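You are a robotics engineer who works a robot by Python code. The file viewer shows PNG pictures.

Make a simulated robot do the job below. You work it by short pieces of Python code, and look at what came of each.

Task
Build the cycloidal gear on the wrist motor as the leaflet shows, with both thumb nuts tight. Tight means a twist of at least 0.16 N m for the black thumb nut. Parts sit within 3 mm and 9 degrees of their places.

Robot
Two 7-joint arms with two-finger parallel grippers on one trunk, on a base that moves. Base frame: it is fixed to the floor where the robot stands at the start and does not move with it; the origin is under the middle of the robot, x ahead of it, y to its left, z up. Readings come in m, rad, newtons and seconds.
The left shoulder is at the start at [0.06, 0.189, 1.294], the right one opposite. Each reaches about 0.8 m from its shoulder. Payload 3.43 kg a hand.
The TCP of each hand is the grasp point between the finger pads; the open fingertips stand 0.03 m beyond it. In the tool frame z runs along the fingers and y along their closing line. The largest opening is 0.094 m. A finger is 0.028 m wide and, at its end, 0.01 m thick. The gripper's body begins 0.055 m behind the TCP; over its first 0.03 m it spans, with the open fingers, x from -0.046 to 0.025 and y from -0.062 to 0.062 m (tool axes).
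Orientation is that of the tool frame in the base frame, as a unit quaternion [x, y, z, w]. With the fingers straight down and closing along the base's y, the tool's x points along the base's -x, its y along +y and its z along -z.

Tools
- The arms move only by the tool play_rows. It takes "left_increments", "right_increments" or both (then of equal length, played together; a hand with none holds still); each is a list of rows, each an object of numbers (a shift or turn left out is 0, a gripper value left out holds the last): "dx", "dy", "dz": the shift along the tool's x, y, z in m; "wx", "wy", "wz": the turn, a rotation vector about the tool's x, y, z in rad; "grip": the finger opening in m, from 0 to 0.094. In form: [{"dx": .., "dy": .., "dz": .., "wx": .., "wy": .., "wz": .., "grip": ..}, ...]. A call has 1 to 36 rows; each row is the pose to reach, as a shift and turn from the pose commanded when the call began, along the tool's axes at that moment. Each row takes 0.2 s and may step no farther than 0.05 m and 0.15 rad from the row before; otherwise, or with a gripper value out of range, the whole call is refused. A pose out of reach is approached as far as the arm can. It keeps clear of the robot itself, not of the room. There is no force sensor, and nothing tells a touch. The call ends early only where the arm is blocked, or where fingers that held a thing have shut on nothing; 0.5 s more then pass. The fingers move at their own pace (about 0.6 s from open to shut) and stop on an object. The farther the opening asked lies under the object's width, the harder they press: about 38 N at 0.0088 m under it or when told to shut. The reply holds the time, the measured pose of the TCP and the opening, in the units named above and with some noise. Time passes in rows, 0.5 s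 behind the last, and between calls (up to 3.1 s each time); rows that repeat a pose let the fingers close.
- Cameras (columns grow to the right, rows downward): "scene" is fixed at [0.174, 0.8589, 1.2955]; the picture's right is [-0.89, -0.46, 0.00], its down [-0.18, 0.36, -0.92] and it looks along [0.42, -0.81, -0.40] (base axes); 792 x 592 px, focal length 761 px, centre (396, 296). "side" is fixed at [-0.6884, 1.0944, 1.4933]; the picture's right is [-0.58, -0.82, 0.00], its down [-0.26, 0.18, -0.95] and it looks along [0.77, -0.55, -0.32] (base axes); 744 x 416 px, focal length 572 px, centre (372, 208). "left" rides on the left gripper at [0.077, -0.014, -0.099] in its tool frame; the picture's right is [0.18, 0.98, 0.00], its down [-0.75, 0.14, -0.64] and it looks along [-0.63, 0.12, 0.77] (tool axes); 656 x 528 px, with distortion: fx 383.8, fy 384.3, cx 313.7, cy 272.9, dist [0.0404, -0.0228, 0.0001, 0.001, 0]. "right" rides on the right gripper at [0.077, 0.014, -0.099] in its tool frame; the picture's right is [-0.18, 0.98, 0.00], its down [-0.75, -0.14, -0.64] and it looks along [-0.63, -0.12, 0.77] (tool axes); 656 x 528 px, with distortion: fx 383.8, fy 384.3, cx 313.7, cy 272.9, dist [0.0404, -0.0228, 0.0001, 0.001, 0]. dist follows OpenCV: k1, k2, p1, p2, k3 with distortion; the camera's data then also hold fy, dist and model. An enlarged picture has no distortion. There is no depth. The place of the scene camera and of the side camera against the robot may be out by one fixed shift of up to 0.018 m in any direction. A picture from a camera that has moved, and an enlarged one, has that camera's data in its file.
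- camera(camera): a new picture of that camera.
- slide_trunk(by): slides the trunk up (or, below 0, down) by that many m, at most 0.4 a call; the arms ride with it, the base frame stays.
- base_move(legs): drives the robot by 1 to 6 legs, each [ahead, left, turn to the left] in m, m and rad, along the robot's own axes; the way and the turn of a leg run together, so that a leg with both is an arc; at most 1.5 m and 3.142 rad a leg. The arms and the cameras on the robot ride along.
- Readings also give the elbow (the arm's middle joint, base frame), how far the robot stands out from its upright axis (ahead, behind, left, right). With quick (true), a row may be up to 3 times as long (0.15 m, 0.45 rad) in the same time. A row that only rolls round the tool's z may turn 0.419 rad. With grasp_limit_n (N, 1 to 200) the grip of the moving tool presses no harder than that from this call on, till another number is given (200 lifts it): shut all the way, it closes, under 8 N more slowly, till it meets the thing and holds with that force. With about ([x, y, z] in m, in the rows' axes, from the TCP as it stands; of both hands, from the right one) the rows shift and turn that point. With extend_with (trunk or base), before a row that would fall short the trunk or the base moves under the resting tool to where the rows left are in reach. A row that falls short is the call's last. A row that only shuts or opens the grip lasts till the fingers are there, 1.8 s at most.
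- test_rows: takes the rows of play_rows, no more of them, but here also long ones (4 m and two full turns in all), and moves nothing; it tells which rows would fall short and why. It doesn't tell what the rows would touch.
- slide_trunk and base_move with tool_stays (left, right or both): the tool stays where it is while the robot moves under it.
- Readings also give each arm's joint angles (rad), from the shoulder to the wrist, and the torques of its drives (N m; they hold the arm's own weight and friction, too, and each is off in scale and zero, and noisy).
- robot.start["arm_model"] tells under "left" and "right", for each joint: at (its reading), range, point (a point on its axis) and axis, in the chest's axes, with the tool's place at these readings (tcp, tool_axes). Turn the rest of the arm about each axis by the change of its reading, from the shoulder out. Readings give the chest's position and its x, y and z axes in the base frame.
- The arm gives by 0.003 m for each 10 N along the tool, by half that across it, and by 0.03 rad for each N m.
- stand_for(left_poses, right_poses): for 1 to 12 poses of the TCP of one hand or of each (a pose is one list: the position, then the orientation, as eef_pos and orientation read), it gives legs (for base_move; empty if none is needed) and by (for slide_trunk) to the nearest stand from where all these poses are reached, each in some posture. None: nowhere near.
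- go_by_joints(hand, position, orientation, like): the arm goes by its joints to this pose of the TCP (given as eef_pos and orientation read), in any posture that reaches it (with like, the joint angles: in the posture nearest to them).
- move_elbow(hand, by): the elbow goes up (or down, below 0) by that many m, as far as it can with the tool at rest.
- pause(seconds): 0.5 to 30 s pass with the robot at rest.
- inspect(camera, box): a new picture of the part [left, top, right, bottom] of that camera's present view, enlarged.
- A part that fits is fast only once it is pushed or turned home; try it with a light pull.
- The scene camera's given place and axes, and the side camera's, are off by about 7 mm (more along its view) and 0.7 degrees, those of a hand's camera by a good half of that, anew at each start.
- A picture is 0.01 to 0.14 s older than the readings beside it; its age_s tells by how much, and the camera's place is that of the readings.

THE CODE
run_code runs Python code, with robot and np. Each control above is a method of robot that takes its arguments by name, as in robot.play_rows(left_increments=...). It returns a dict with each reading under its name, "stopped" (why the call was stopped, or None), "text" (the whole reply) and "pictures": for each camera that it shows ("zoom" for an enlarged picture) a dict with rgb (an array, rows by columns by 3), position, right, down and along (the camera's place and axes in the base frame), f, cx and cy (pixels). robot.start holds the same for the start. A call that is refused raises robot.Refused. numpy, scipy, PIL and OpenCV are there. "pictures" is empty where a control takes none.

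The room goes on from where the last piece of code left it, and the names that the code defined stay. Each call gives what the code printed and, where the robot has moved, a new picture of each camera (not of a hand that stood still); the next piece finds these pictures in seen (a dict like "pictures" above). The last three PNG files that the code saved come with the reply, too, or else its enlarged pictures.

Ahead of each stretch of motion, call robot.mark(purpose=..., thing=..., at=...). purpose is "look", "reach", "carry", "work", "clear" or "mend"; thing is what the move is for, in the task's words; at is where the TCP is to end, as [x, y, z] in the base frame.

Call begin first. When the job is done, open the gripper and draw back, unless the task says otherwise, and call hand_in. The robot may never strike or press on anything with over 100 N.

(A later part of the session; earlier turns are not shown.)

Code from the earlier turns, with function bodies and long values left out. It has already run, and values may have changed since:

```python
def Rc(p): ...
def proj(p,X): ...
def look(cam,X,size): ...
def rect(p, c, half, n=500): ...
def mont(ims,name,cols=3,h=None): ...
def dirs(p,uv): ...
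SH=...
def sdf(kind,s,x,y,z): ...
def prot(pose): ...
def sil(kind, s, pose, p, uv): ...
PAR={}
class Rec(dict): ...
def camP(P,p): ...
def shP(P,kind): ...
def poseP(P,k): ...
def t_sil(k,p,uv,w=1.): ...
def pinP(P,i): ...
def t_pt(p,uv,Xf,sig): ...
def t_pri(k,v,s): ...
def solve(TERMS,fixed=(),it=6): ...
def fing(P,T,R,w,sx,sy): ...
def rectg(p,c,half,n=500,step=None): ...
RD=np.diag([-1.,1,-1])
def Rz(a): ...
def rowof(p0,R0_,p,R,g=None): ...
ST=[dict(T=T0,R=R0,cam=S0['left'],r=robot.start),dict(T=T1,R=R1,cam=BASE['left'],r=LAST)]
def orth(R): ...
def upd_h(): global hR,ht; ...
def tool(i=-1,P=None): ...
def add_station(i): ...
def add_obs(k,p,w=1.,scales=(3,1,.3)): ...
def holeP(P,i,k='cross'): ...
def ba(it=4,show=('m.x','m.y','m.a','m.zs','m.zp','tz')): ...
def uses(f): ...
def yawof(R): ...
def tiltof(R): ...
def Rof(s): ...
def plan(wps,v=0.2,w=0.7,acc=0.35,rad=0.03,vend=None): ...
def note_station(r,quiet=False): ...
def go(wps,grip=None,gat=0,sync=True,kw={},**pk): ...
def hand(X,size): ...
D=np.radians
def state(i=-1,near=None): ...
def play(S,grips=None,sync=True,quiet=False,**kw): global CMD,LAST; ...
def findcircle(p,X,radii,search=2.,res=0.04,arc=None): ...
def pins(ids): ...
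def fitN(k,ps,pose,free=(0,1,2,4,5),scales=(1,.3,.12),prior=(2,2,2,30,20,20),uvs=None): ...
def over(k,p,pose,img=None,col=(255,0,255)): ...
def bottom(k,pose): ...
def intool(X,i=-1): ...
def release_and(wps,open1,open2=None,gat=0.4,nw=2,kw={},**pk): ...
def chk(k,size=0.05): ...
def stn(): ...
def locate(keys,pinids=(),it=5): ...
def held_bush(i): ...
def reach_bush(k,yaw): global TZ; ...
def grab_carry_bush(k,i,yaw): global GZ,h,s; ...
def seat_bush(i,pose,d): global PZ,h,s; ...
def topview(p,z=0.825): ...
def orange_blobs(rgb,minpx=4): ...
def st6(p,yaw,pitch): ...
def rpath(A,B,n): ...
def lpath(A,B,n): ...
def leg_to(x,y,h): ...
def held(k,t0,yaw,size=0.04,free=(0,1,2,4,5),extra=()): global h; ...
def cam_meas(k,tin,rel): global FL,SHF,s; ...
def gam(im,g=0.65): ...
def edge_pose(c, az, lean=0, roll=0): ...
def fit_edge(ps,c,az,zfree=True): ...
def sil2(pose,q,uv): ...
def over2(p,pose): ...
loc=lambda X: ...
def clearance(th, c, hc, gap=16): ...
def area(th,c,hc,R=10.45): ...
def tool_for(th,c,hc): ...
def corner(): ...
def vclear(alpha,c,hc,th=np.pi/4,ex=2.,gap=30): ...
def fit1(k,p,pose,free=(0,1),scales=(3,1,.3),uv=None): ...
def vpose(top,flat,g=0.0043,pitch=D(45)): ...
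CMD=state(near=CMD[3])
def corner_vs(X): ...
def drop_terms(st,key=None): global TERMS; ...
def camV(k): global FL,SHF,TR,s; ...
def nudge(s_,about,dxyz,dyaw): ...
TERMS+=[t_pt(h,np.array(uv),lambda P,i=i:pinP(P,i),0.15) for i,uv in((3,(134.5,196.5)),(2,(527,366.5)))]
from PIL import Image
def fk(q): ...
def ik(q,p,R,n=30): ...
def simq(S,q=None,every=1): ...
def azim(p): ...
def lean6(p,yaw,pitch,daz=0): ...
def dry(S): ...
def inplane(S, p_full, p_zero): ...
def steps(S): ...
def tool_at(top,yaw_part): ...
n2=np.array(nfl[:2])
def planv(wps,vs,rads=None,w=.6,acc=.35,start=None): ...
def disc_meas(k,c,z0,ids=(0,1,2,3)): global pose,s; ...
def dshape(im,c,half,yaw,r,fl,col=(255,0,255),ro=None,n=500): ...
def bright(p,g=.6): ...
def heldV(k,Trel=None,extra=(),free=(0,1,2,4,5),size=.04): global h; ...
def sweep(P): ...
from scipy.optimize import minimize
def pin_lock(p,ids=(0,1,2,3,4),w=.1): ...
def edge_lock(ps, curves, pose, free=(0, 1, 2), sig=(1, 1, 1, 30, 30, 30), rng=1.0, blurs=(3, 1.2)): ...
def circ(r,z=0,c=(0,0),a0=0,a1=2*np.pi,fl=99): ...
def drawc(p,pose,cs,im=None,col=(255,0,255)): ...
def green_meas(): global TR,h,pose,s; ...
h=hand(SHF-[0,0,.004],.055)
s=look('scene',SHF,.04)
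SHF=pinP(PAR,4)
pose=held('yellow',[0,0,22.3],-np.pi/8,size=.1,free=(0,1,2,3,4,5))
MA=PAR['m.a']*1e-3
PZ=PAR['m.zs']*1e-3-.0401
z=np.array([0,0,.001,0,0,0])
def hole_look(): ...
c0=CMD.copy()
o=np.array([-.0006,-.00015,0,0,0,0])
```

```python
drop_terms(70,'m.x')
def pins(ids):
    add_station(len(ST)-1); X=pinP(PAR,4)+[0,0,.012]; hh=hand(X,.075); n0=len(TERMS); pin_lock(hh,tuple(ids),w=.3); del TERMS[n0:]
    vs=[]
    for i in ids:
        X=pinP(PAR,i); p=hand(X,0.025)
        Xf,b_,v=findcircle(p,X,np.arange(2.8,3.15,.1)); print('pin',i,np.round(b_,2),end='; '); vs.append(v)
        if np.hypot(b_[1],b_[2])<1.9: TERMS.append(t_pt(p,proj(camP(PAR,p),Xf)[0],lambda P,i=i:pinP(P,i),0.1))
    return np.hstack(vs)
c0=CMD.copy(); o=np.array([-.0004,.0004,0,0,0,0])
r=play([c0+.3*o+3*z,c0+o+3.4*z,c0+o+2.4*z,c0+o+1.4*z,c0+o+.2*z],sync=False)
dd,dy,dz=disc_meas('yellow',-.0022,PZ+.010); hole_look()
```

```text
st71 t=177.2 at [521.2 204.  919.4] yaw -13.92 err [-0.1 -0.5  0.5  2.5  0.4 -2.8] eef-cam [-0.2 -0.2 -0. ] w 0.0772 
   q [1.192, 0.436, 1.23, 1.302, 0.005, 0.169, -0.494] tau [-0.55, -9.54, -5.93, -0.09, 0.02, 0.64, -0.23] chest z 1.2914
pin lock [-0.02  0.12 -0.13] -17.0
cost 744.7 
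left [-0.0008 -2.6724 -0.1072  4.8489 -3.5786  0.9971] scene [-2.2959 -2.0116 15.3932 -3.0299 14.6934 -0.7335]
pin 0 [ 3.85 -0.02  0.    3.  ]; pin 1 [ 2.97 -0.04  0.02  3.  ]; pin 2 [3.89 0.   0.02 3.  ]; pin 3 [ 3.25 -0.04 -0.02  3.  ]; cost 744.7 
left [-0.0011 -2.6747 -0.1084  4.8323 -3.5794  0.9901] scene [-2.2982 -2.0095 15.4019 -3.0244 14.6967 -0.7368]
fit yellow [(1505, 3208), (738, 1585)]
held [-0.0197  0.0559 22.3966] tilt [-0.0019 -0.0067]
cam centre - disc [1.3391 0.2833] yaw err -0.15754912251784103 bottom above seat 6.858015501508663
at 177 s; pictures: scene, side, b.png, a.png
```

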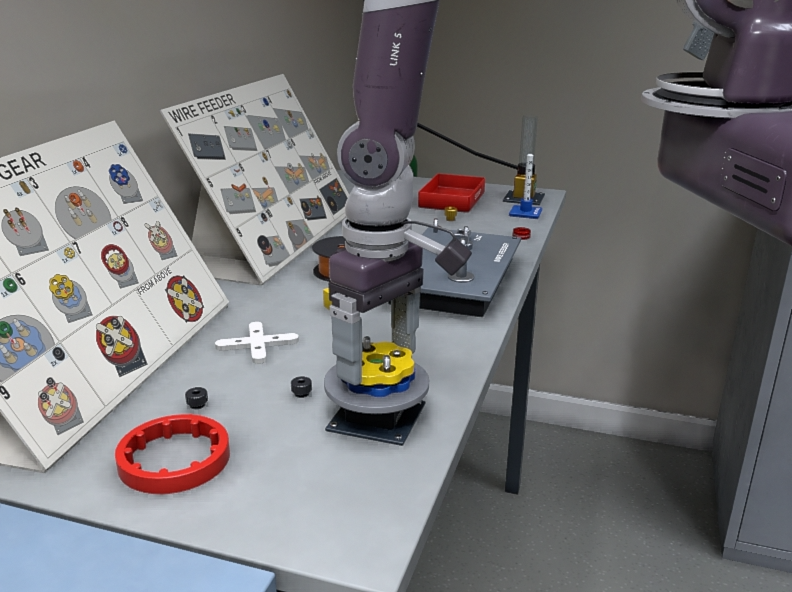

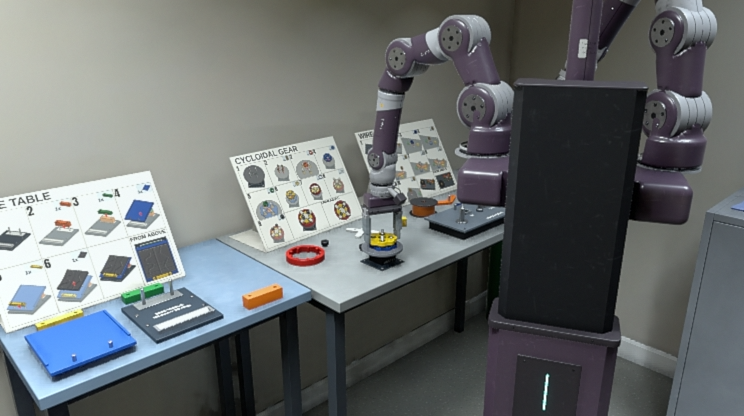

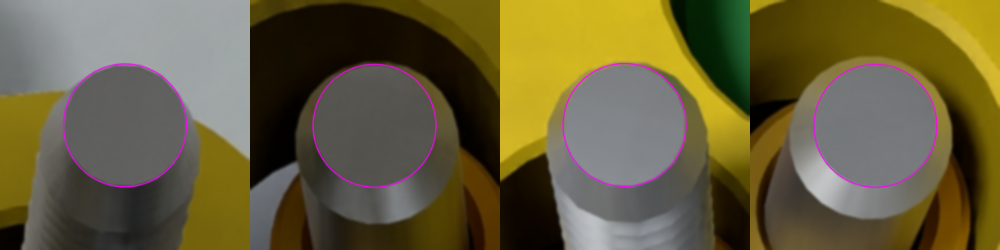

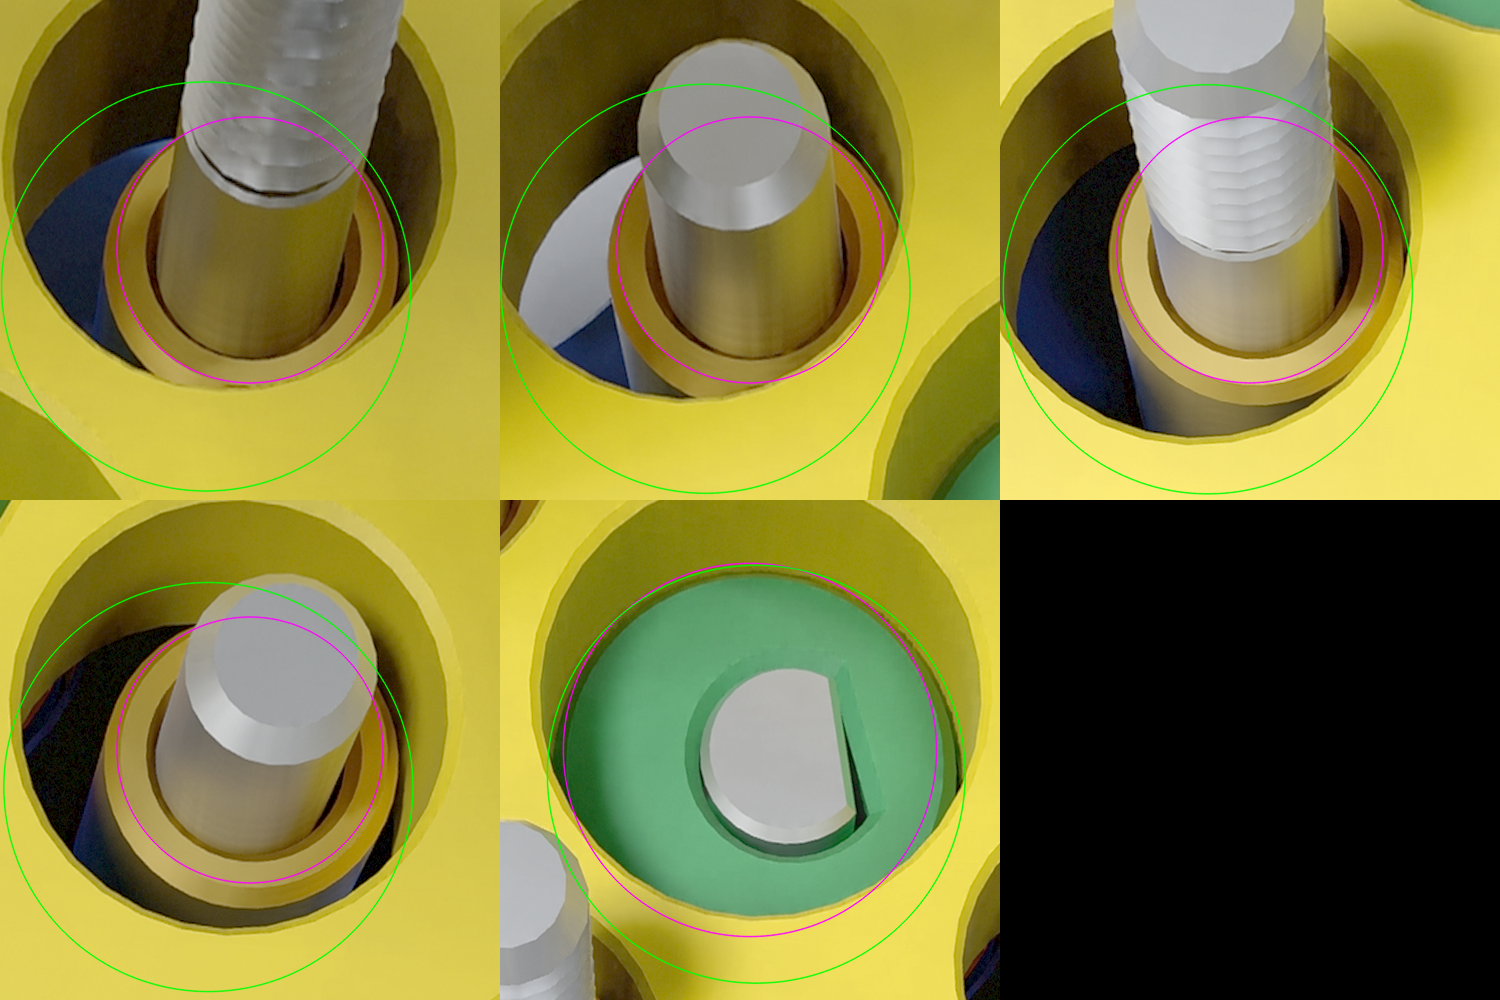

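```python
c0=CMD.copy(); o=np.array([.0017,.0002,0,-.002,0,0])
r=play([c0+.4*o-.7*z,c0+.8*o-2.5*z,c0+o-4.8*z,c0+o-6.2*z],sync=False)
dd,dy,dz=disc_meas('yellow',-.0022,PZ+.010); hole_look()
```

```text
st72 t=178.5 at [521.5 204.9 912.9] yaw -13.89 err [-1.5  0.2  0.2  5.  -0.4  0.8] eef-cam [-0.1 -0.4  1. ] w 0.0772 
   q [1.19, 0.468, 1.225, 1.278, 0.002, 0.171, -0.489] tau [-1.09, -11.48, -7.09, -0.8, 0.09, -0.06, -0.28] chest z 1.2914
pin lock [ 0.07 -0.93 -0.24] -17.0
cost 746.5 
left [-0.009  -2.6602 -0.1218  4.832  -3.5776  0.9808] scene [-2.2734 -2.0189 15.3963 -3.0265 14.6823 -0.7441]
pin 0 [ 3.87 -0.06  0.02  3.  ]; pin 1 [ 2.96 -0.12  0.02  3.  ]; pin 2 [ 3.84 -0.12  0.04  3.  ]; pin 3 [ 3.04 -0.12  0.    3.  ]; cost 745.7 
left [-0.0106 -2.6544 -0.1241  4.844  -3.5712  0.9884] scene [-2.2798 -2.0296 15.3798 -3.0281 14.6821 -0.7429]
fit yellow [(1362, 2853), (727, 1464)]
held [-0.0031  0.0463 22.3684] tilt [-0.0024 -0.0022]
cam centre - disc [ 0.2972 -0.5888] yaw err -0.1919692902415687 bottom above seat -0.041042061855844914
at 178 s; pictures: scene, left, side, b.png, a.png
```

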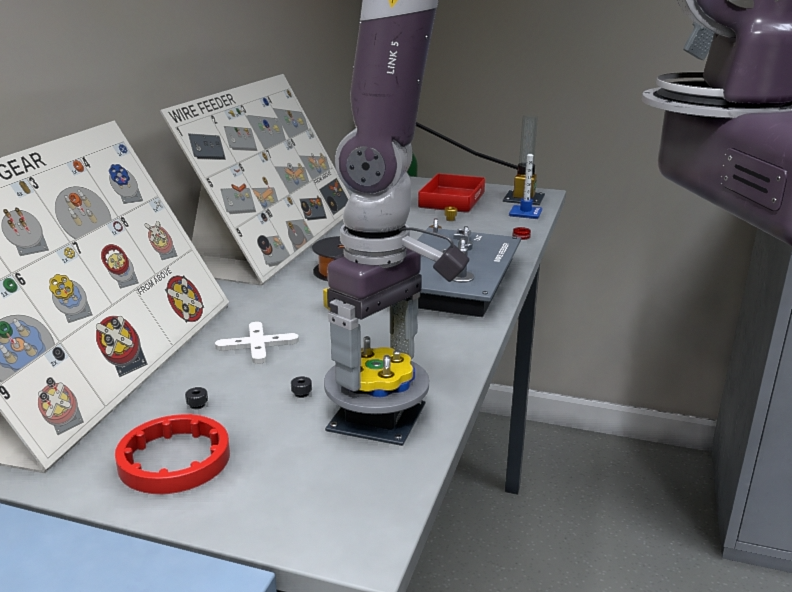

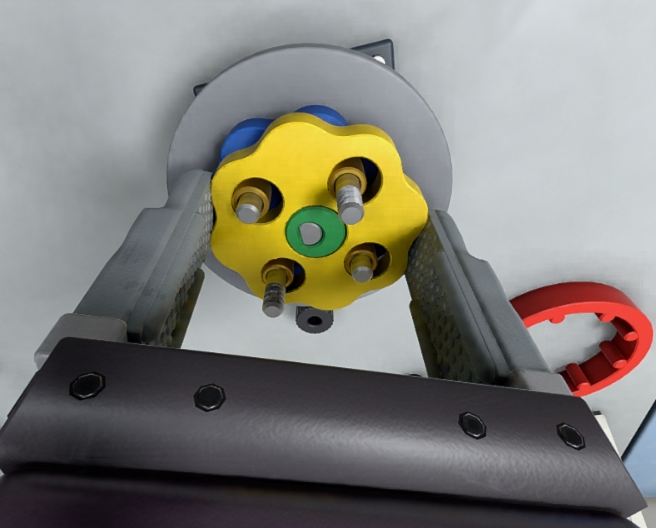

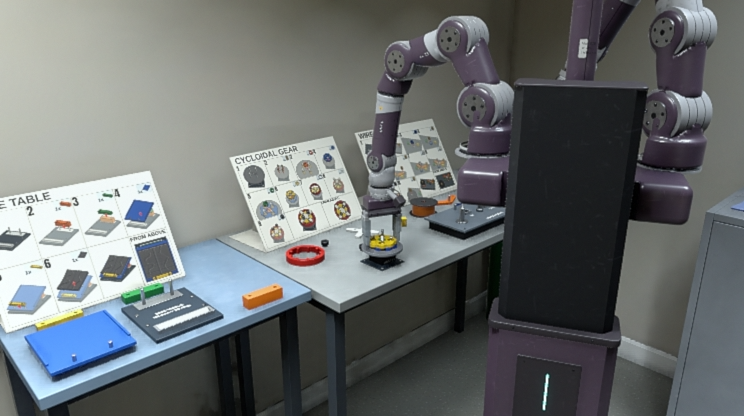

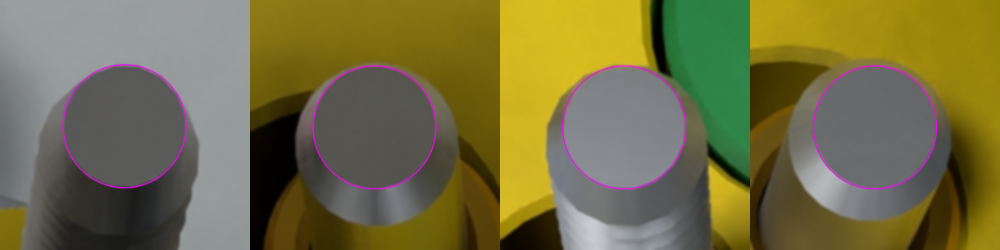

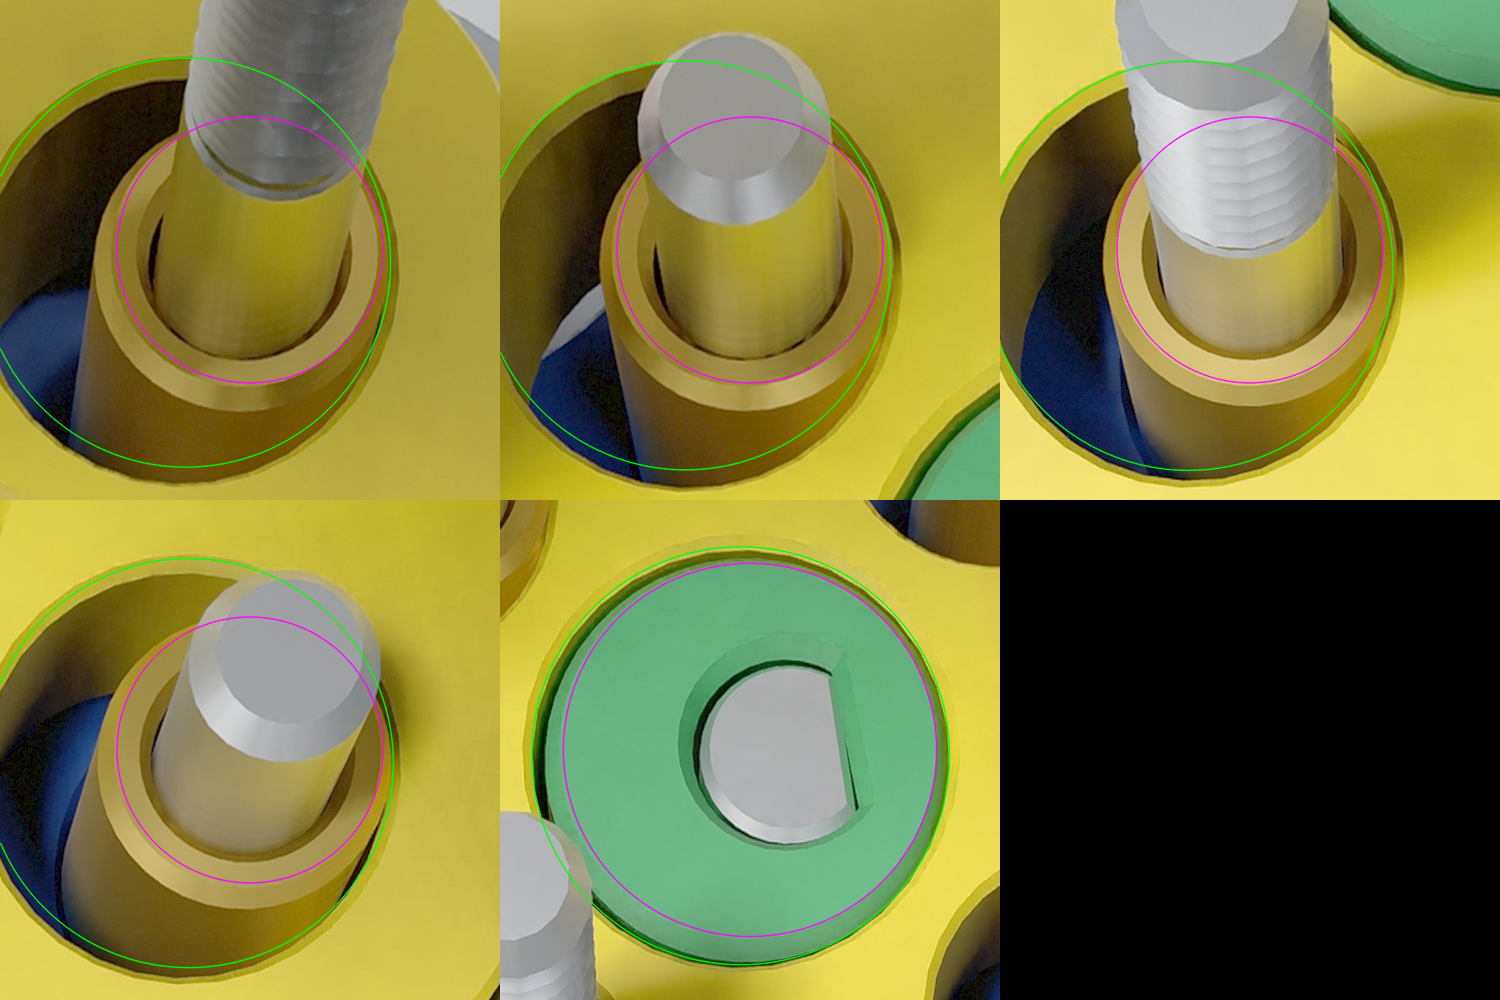

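```python
ypose=pose.copy(); SHF=pinP(PAR,4)
bpose=fitN('blue',[h,s],np.r_[SHF[:2]+.0025*n2,PZ+.0098,MA,0,0],free=(0,1,2,3),prior=(1,1,.3,20,20,20)); print('blue',(bpose[:3]-np.r_[SHF[:2],PZ])*1e3,np.degrees(bpose[3]-MA),'yellow',(ypose[:3]-np.r_[SHF[:2],PZ])*1e3,np.degrees(ypose[3]-MA))
def outline(k,po):
    s_=SH[k]; t=np.linspace(0,2*np.pi,1441); r_=s_['a0']+s_['a1']*np.cos(8*(t-s_['ph']))+s_['a2']*np.cos(16*(t-s_['ph'])); return (po[:2]-SHF[:2])*1e3+r_[:,None]*np.stack([np.cos(t+po[3]),np.sin(t+po[3])],1)
def rclear(v,outs):
    a=v[2]/44+np.arange(9)*2*np.pi/9; Pp=v[:2]+SH['ring']['R']*np.stack([np.cos(a),np.sin(a)],1)
    return np.array([np.linalg.norm(Pp[:,None]-o[None],axis=2).min(1)-SH['ring']['rp'] for o in outs])
def rbest(outs):
    a0=max(np.arange(0,40,.5),key=lambda a:rclear(np.array([0,0,D(a)*44]),outs).min()); v0=np.array([0,0,D(a0)*44])
    for _ in range(3): v0=minimize(lambda v:-rclear(v,outs).min(),v0,method='Nelder-Mead',options=dict(initial_simplex=np.r_[[v0],v0+.3*np.eye(3)])).x
    print('ring best',v0[:2].round(2),'yaw',np.degrees(v0[2]/44).round(2),'clear',rclear(v0,outs).min().round(2)); return v0
nb=np.r_[SHF[:2]+.0022*n2,0,MA]; ny=np.r_[SHF[:2]-.0022*n2,0,MA]
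rbest([outline('blue',nb),outline('yellow',ny)])
for sh in [0,.5,1.]: rbest([outline('blue',bpose),outline('yellow',ypose+np.r_[sh*1e-3*n2,0,0,0,0])])
RG=poseP(PAR,'ring'); sr=look('scene',RG[:3]-[0,0,.01],.1); hr=hand(RG[:3]-[0,0,.01],.14); print(SH['ring'],RG)
mont([over('blue',h,bpose),over('blue',s,bpose),over('ring',hr,RG),over('ring',sr,RG)],'a.png',2)
```

```text
fit blue [(203, 425), (340, 702)]
blue [-0.0851 -2.5225 10.0081] 0.10478870134763811 yellow [-0.6266  2.764  20.159 ] 0.19918400032612663
ring best [-0.  0.] yaw 38.58 clear 0.54
ring best [-0.28  0.09] yaw 38.57 clear 0.13
ring best [-0.28 -0.13] yaw 38.5 clear 0.35
ring best [-0.3  -0.36] yaw 38.34 clear 0.54
{'h': np.float64(20.048940475352257), 'ro': np.float64(55.731413299350535), 'ri': np.float64(46.32411431811457), 'R': np.float64(43.82669529265826), 'rp': np.float64(4.255281010974565), 'c': 0.8} [0.6712 0.3668 0.8398 0.0011]
at 178 s; pictures: a.png
```

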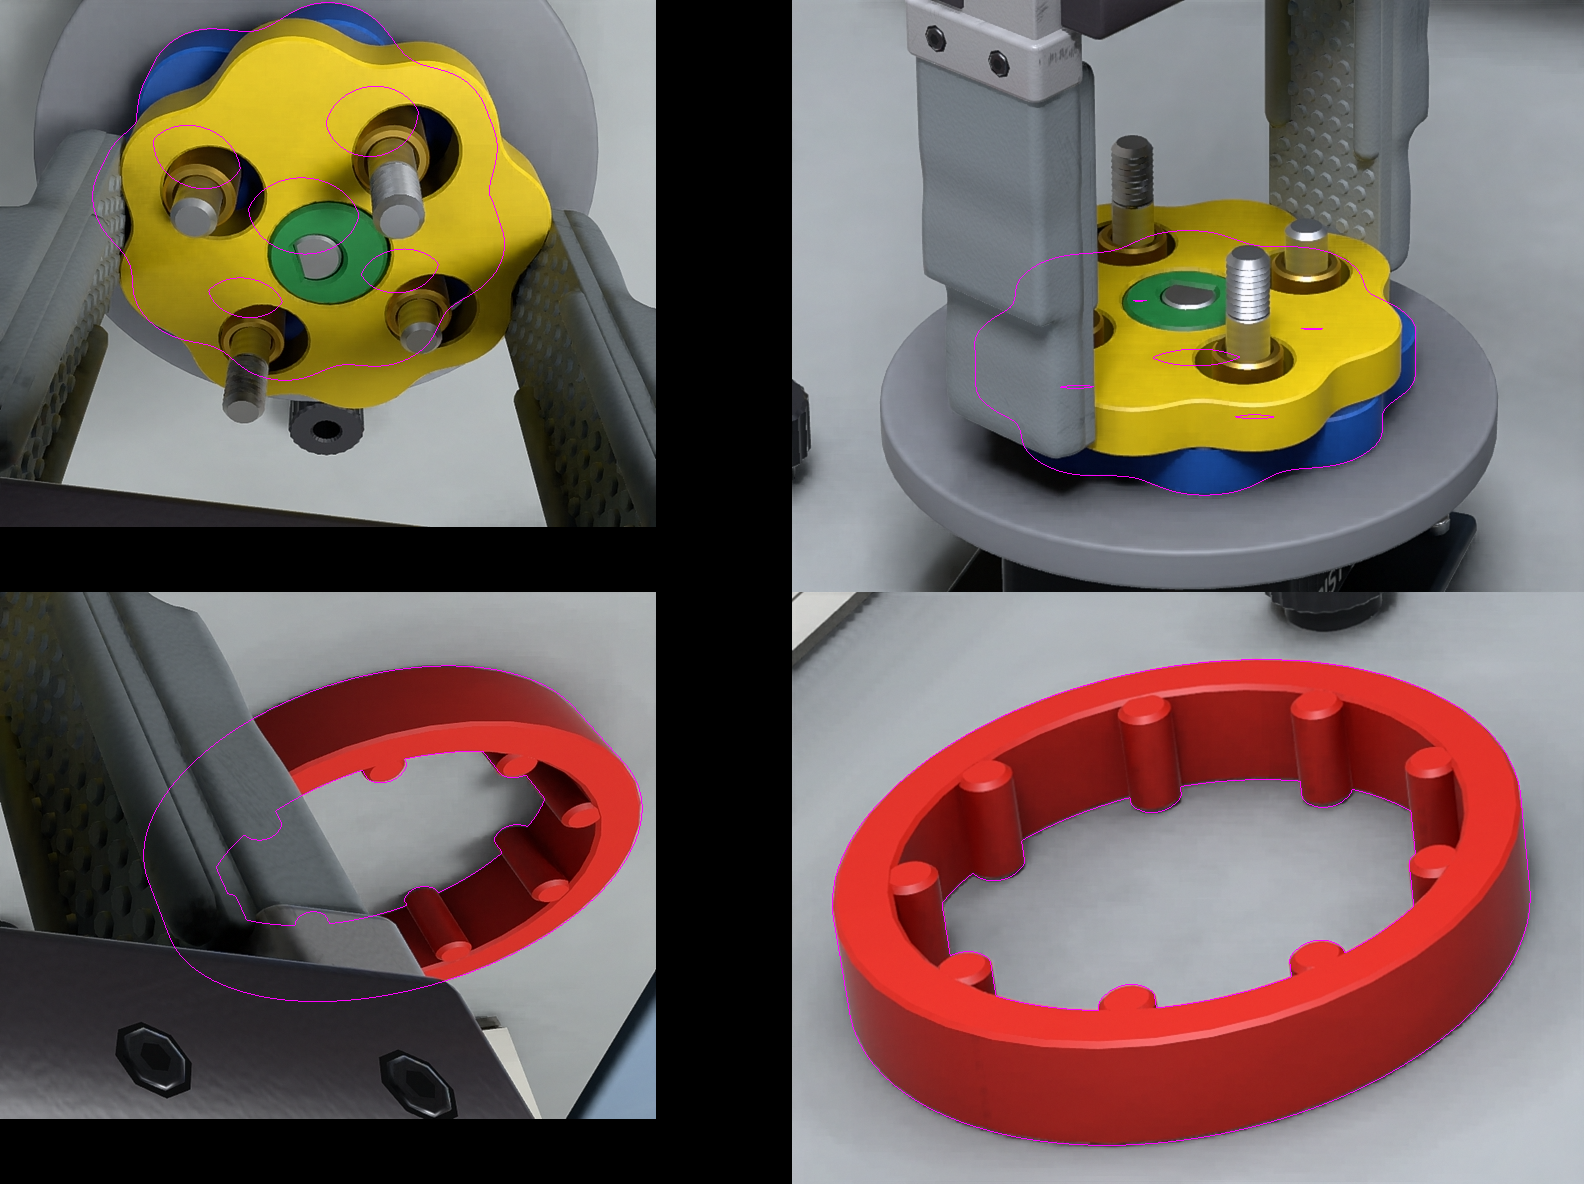

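```python
c0=CMD.copy(); o=np.array([.0002,-.0009,0,-.002,0,0])
r=play([c0+.5*o+.3*z,c0+o+.3*z],sync=False)
dd,dy,dz=disc_meas('yellow',-.0022,PZ+.010); ypose=pose.copy(); SHF=pinP(PAR,4)
bpose=fitN('blue',[h,s],bpose,free=(0,1,2,3),prior=(1,1,.3,20,20,20)); print('blue',(bpose[:3]-np.r_[SHF[:2],PZ])*1e3,np.degrees(bpose[3]-MA),'yellow',(ypose[:3]-np.r_[SHF[:2],PZ])*1e3,np.degrees(ypose[3]-MA))
vb=rbest([outline('blue',bpose),outline('yellow',ypose)])
```

```text
st73 t=179.1 at [523.2 204.  913.3] yaw -13.98 err [-0.   0.2  0.2  5.4  1.5  0.7] eef-cam [-0.9  0.6  0.2] w 0.0772 
   q [1.187, 0.468, 1.225, 1.278, -0.003, 0.171, -0.482] tau [-0.9, -10.85, -7.48, -1.27, 0.13, 0.06, -0.3] chest z 1.2914
pin lock [-0.22  1.15  0.33] -17.1
cost 748.7 
left [ 0.0022 -2.671  -0.1246  4.848  -3.5741  0.9925] scene [-2.2935 -2.0275 15.3823 -3.0268 14.6866 -0.7358]
pin 0 [ 4.06  0.1  -0.06  2.95]; pin 1 [ 2.81  0.16 -0.08  3.  ]; pin 2 [3.83 0.22 0.02 3.  ]; pin 3 [3.02 0.1  0.   3.  ]; cost 747.9 
left [ 0.0004 -2.6789 -0.1272  4.8215 -3.5536  0.972 ] scene [-2.279  -2.0242 15.3874 -3.03   14.6805 -0.7368]
fit yellow [(1450, 3243), (718, 1477)]
held [ 0.0181  0.0577 22.3523] tilt [-0.0013 -0.0023]
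cam centre - disc [-0.0812  0.8034] yaw err -0.1051255116701611 bottom above seat 0.15696314122060073
fit blue [(245, 472), (395, 807)]
blue [-0.1249 -2.5083 10.0122] 0.06131248087942921 yellow [-0.2481  1.3718 20.357 ] 0.10756454423679594
ring best [-0.19 -0.55] yaw 37.9 clear 0.34
at 179 s; pictures: scene, side, a.png, b.png
```

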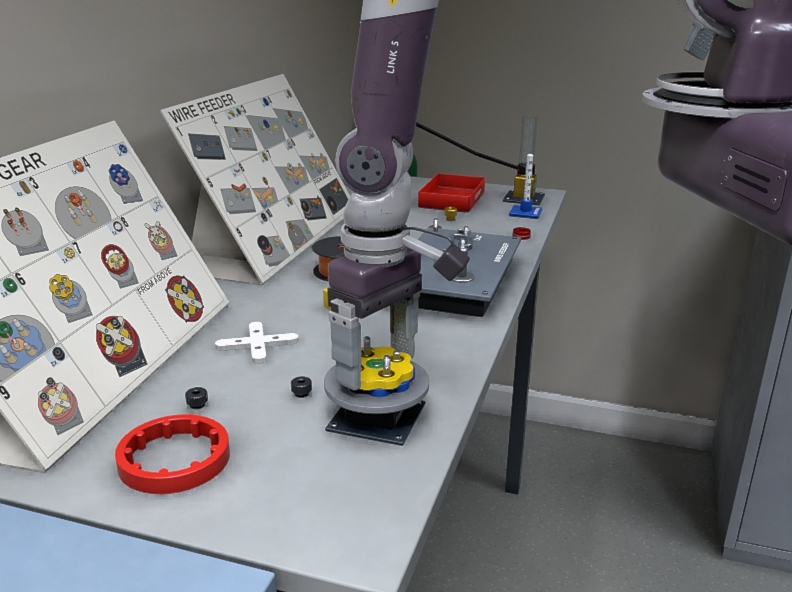

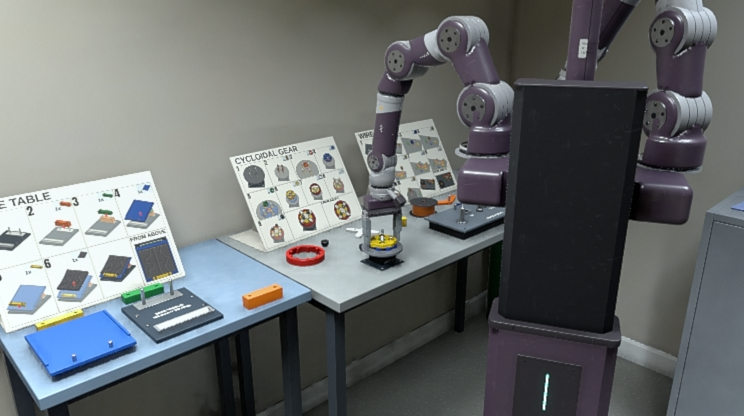

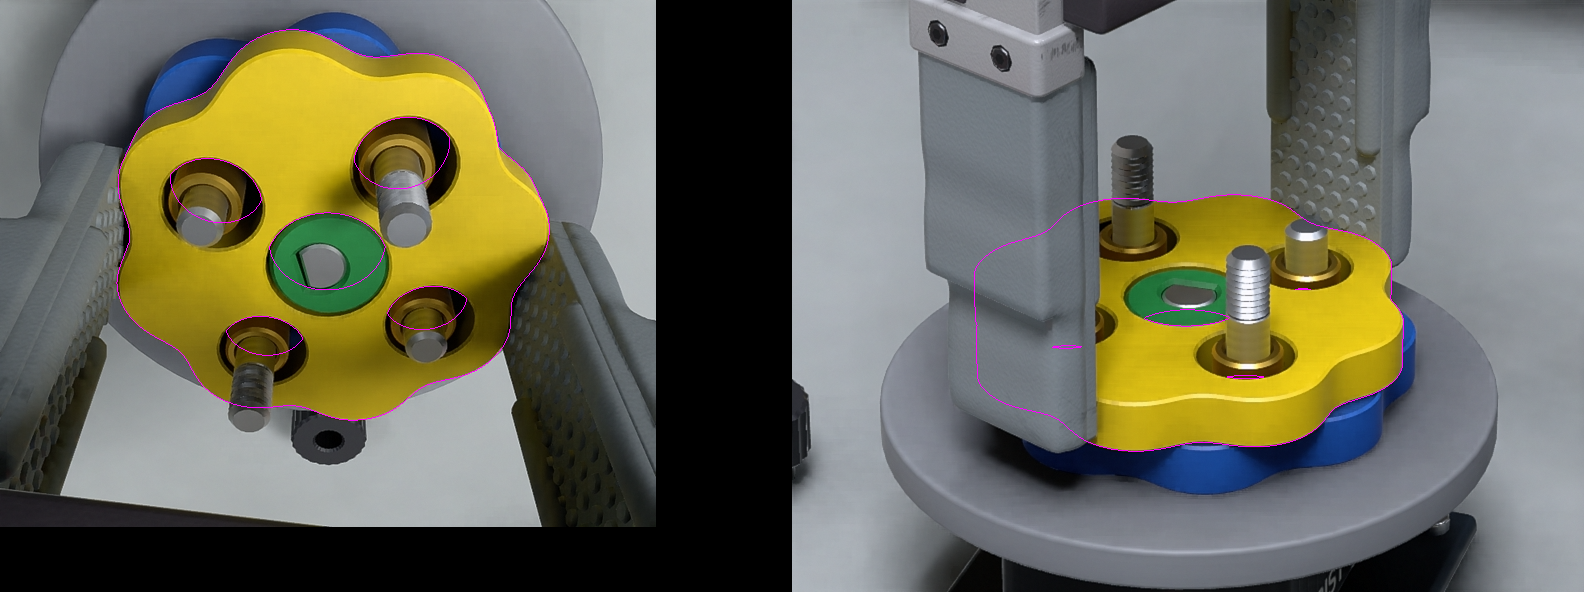

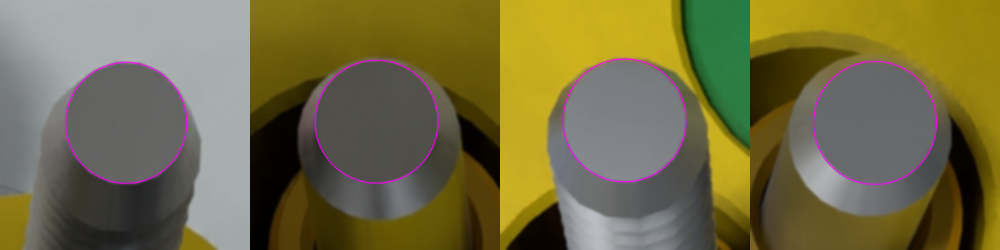

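```python
robot.mark(purpose='clear',thing='yellow disc',at=[float(x) for x in CMD[:3]])
r=play([CMD-.2*z],{0:.088},sync=False)
RG=poseP(PAR,'ring'); ap=RG[3]-D(80); RM=.04765; gR=np.r_[RG[:2]+RM*np.array([np.cos(ap),np.sin(ap)]),RG[2]+.03-.0068,ap+np.pi/2,0,0]
robot.mark(purpose='reach',thing='red ring',at=[float(x) for x in gR[:3]])
a=CMD.copy(); a[2]=.965; b=gR.copy(); b[2]=.955
S=planv([a,b,gR+[0,0,.02,0,0,0]],[.15,.2,.12],[.018,.05]); print(np.round(S,3),steps(S))
r=play(S,{int(np.argmax(S[:,2]>.955))+1:.036})
locate(['ring']); RG=poseP(PAR,'ring'); print(intool(RG),np.degrees(RG[3]),SH['ring'])
```

```text
st74 t=179.7 at [522.7 203.7 912.9] yaw -14.51 err [-0.6 -0.   0.1 -3.8 -1.3  2.8] eef-cam [-0.2  0.7  0.6] w 0.0876 
   q [1.187, 0.469, 1.223, 1.278, -0.002, 0.173, -0.49] tau [-0.66, -10.68, -7.41, -1.18, 0.15, 0.06, -0.32] chest z 1.2914
[[ 0.523  0.204  0.919 -0.249 -0.001  0.001]
 [ 0.523  0.204  0.939 -0.249 -0.001  0.001]
 [ 0.533  0.211  0.964 -0.222 -0.001  0.001]
 [ 0.564  0.234  0.962 -0.138 -0.     0.001]
 [ 0.595  0.257  0.96  -0.054 -0.     0.001]
 [ 0.626  0.28   0.958  0.03  -0.     0.   ]
 [ 0.656  0.302  0.954  0.111 -0.     0.   ]
 [ 0.675  0.316  0.934  0.163 -0.     0.   ]
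 [ 0.679  0.32   0.909  0.175 -0.     0.   ]
 [ 0.68   0.32   0.89   0.176  0.     0.   ]
 [ 0.68   0.32   0.883  0.176  0.     0.   ]] (np.float64(0.038618518960697665), 0.08416809080950051)
st75 t=182.4 at [679.  319.8 881.9] yaw 10.32 err [-0.5 -0.1 -1.1  4.5 -1.2  2.2] eef-cam [0.4 0.8 0.2] w 0.0375 
   q [1.342, 1.192, 0.632, 0.639, 0.0, 0.679, -0.216] tau [-0.93, -16.18, -9.23, -3.3, 0.13, 0.12, -0.22] chest z 1.291
ring left [ 0.2 -0.6  0.   0.4] 1959 0.09
cost 751.9 m.x=523.17(0.17) m.y=202.42(0.16) m.a=-635.62(0.81) m.zs=909.97(0.20) m.zp=898.01(0.20) m.zc=889.41(0.22) tz=819.73(0.21) b1.x=433.51(0.21) b1.y=389.44(0.20) b2.x=457.90(0.20) b2.y=320.73(0.18) b3.x=493.27(0.19) b3.y=279.25(0.18)
left [ 0.031  -2.6684 -0.131   4.7581 -3.5521  1.0007] scene [-2.3129 -2.0426 15.3377 -3.0392 14.6929 -0.7286]
station [ 0.42 -0.09 -0.16 -1.07  0.66  0.27] [-0.95 -0.39 -0.84]
[-1.4603 47.9167 42.0532] 0.0616595347789099 {'h': np.float64(20.04193297359549), 'ro': np.float64(55.73838682840763), 'ri': np.float64(46.318999784067586), 'R': np.float64(43.84220917537387), 'rp': np.float64(4.264796073421001), 'c': 0.8}
at 182 s; pictures: scene, left, side, 782_zoom.png
```

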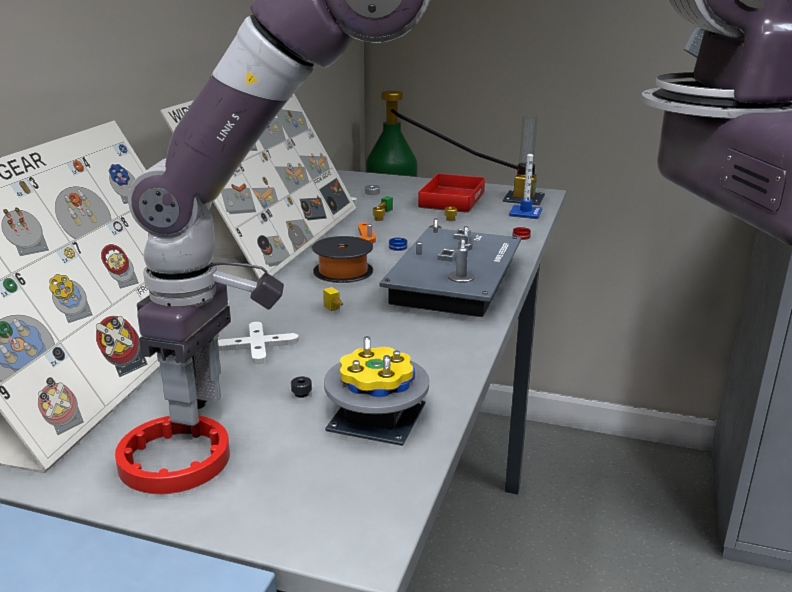

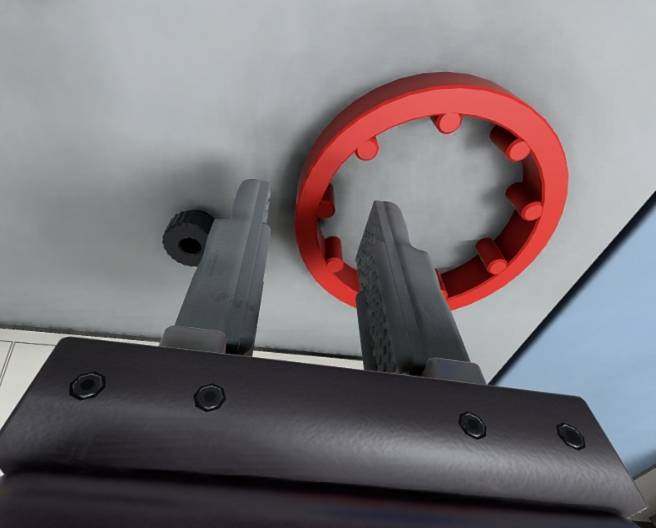

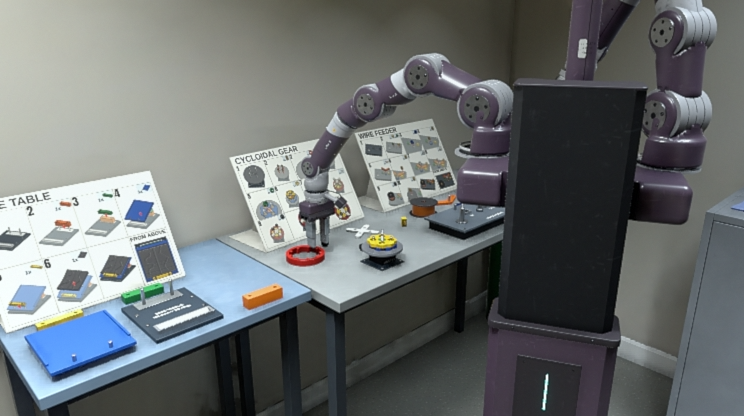

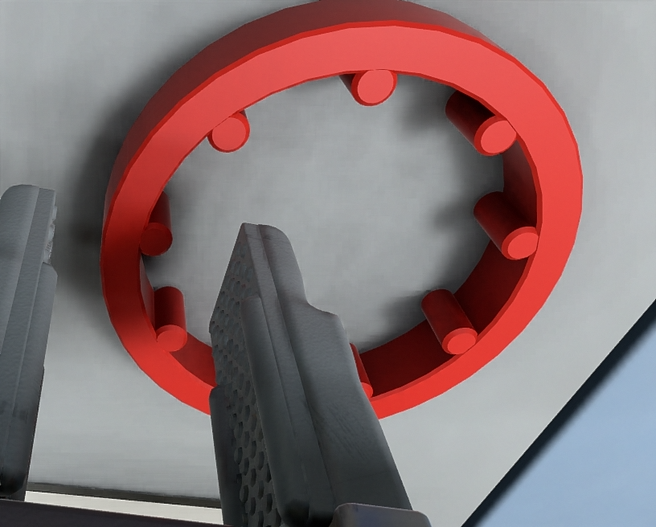

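```python
SHF=pinP(PAR,4); s=look('scene',SHF-[0,0,.006],.075)
yp2=fitN('yellow',[s],np.r_[ypose[:2],PZ+.0201,ypose[3],0,0],free=(0,1,3)); bp2=fitN('blue',[s],bpose,free=(0,1,3)); print((yp2-ypose)*1e3,(bp2-bpose)*1e3); ypose=yp2
p_,R_=tool(-1,PAR); ap=RG[3]-D(80); gR=np.r_[RG[:2]+RM*np.array([np.cos(ap),np.sin(ap)]),RG[2]+.03-.007,ap+np.pi/2,0,0]
g=gR.copy(); g[:3]-=.4*(p_-CMD[:3]); g[4:]=CMD[4:]*.5
S=list(planv([g],[.1]))+[g]; r=play(S,{len(S)-1:0.0},grasp_limit_n=38)
s=look('scene',RG[:3]-[0,0,.008],.11); pose=held('ring',[0,47.65,23],-np.pi/2,size=.14,free=(0,1,2,3,4,5),extra=[s]); p_,R_=tool(-1,PAR); print(np.degrees(pose[3]-yawof(R_)))
mont([over('ring',h,pose),over('ring',s,pose)],'a.png',2)
```

```text
fit yellow [(1213, 1896)]
fit blue [(589, 1253)]
[-0.0163  0.518  -0.257   0.4617  1.3318  2.3037] [ 0.0623 -0.0165  0.      0.4725  0.      0.    ]
st76 t=183.8 at [679.4 320.1 862.9] yaw 9.76 err [-0.5 -0.  -0.2 -5.2 -2.8  2.2] eef-cam [-0.8  0.5 -0.1] w 0.0156 
   q [1.34, 1.279, 0.59, 0.59, 0.0, 0.682, -0.225] tau [-1.11, -16.73, -9.06, -3.39, 0.03, 0.08, -0.24] chest z 1.291
fit ring [(1480, 2139), (804, 2686)]
held [ 0.0663 48.0454 23.2742] tilt [ 0.0056 -0.0041]
-89.88086530234206
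at 184 s; pictures: scene, left, side, a.png
```

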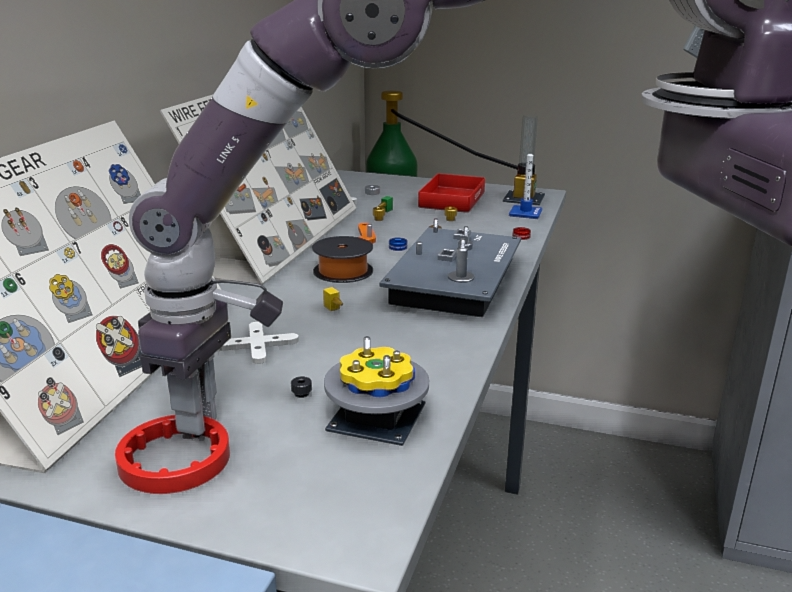

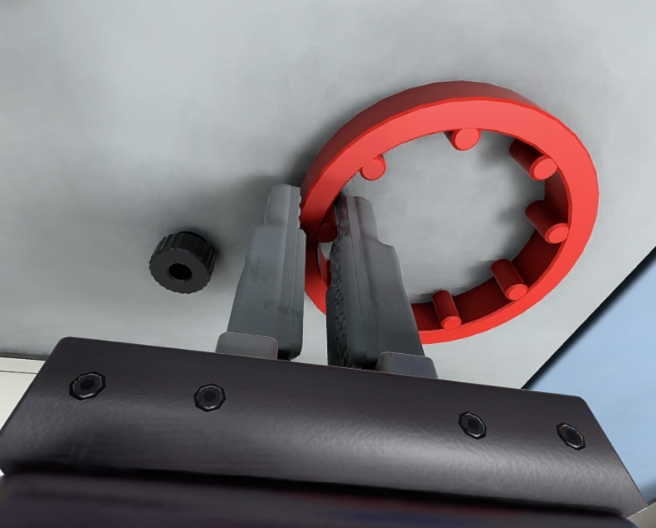

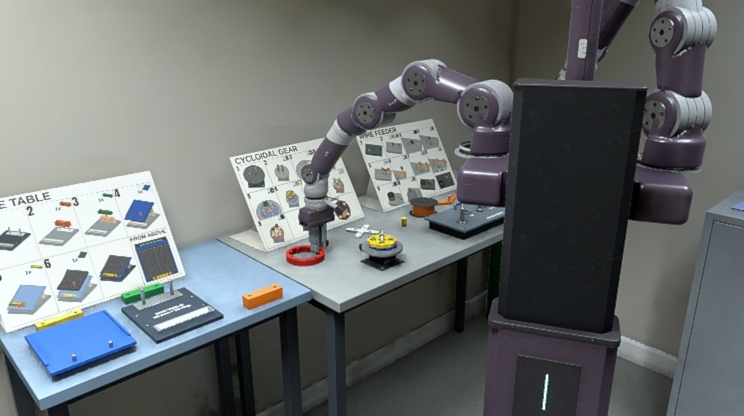

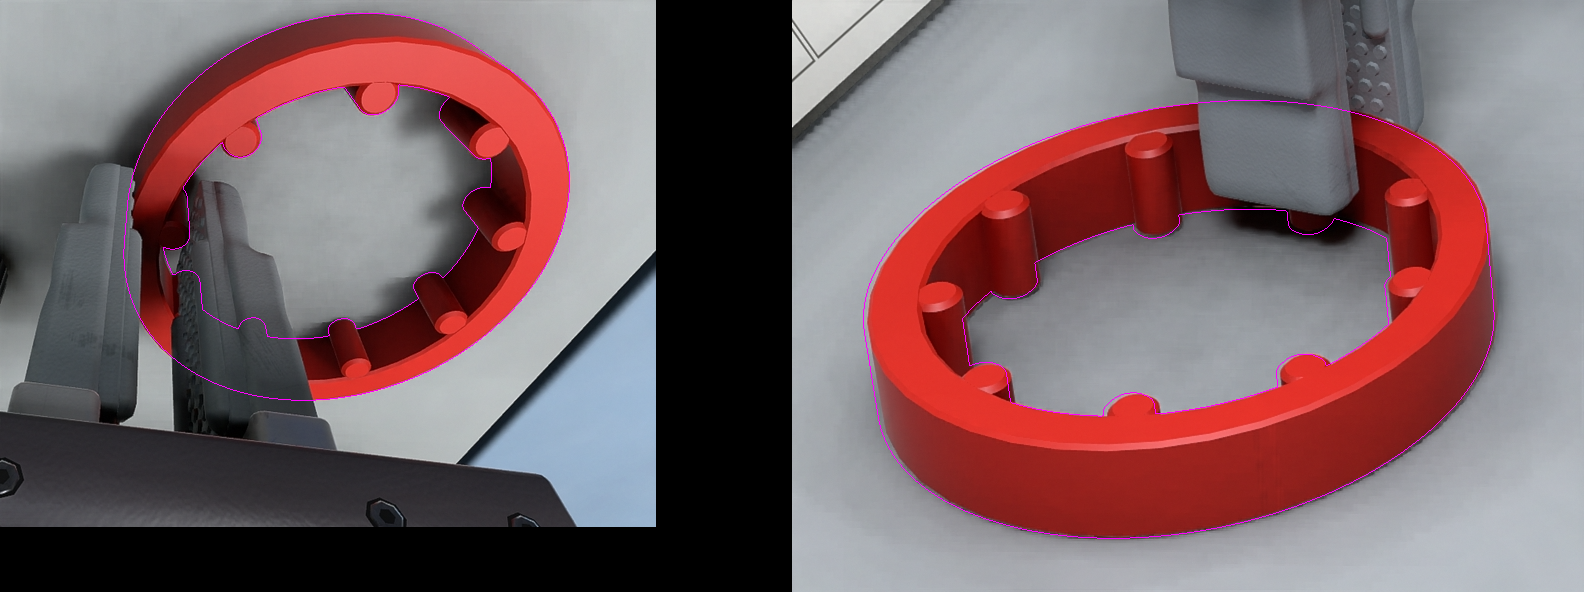

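```python
TD=R_.T@(pose[:3]-p_); RELY=pose[3]-yawof(R_)
vb=rbest([outline('blue',bpose),outline('yellow',ypose)]); RY=vb[2]/44-D(120)
fin=tool_at(np.r_[SHF[:2]+vb[:2]*1e-3,PZ+.020],RY); pre=fin+[0,0,.028,0,0,0]
robot.mark(purpose='carry',thing='red ring',at=[float(x) for x in fin[:3]+[0,0,.0075]])
a=CMD.copy(); a[2]=.975; b=pre.copy(); b[2]=.975
S=planv([a,b,pre],[.13,.15,.05],[.03,.016],acc=.25); r=play(S)
def ring_meas(ids=(1,2)):
    global pose,s,TD,RELY,ypose,bpose,h,hm
    add_station(len(ST)-1); v=pins(list(ids)); upd_h(); ba(4,[]); SHF=pinP(PAR,4); p_,R_=tool(-1,PAR)
    s=look('scene',SHF+[0,0,.003],.1); X=p_+R_@TD; h=hand(X-[0,0,.008],.14); Rw=R_@RREL@RD
    pose=fitN('ring',[h,s],np.r_[X,yawof(Rw),tiltof(Rw)],free=(0,1,2,3,4,5),scales=(2,1,.3,.12),prior=(2,2,3,30,50,30)); TD=R_.T@(pose[:3]-p_)
    cb=pose[:3]+prot(pose)@[0,0,-.02]
    print('ring in tool',TD*1e3,'tilt',pose[4:],'tool tilt',tiltof(R_),'\nbottom centre - shaft',(cb[:2]-SHF[:2])*1e3,'yaw',np.degrees(pose[3]),'want',vb[:2],np.degrees(RY),'bottom above plate',(cb[2]-PZ)*1e3)
    vv=np.r_[(cb[:2]-SHF[:2])*1e3,pose[3]*44]; print(rclear(vv,[outline('blue',bpose),outline('yellow',ypose)]).round(2))
    mont([over('ring',h,pose),over('ring',s,pose)],'a.png',2); Image.fromarray(v).save('b.png'); return cb,R_.T@prot(pose)
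RREL=R_.T@prot(pose); cb,RREL=ring_meas()
```

```text
ring best [-0.23 -0.33] yaw 37.91 clear 0.54
st77 t=187.4 at [528.5 153.9 940.4] yaw 7.84 err [-1.1 -0.6 -0.7  0.9  2.5  0.4] eef-cam [-0.4 -0.3 -0.8] w 0.0156 
   q [1.019, 0.361, 1.223, 1.353, -0.009, 0.202, 0.072] tau [-0.84, -11.16, -7.69, -1.22, 0.11, -0.03, -0.3] chest z 1.2941
pin lock [ 0.69  0.48 -0.16] -12.5
cost 753.2 
left [ 0.0422 -2.6959 -0.1247  4.7795 -3.5448  0.9738] scene [-2.2804 -2.0128 15.321  -3.0358 14.6593 -0.7426]
pin 1 [4.29 0.   0.06 3.  ]; pin 2 [6.75 0.   0.1  3.  ]; cost 752.8 
left [ 0.0419 -2.706  -0.1211  4.747  -3.5435  0.9687] scene [-2.2711 -2.0027 15.3396 -3.0359 14.6611 -0.7428]
fit ring [(1638, 2668), (1773, 3186)]
ring in tool [ 0.1594 47.7454 22.6725] tilt [ 0.0025 -0.0008] tool tilt [0.0023 0.0005] 
bottom centre - shaft [-0.6218 -1.4674] yaw -82.10956131607979 want [-0.231  -0.3259] -82.091442527887 bottom above plate 28.465026142686423
[[ 1.5   0.52 -0.2  -0.59 -0.6  -0.34  0.16  0.86  1.53]
 [ 1.72  1.35  0.8  -0.06 -0.66 -0.04  1.07  1.64  1.8 ]]
at 187 s; pictures: scene, left, side, a.png, b.png
```

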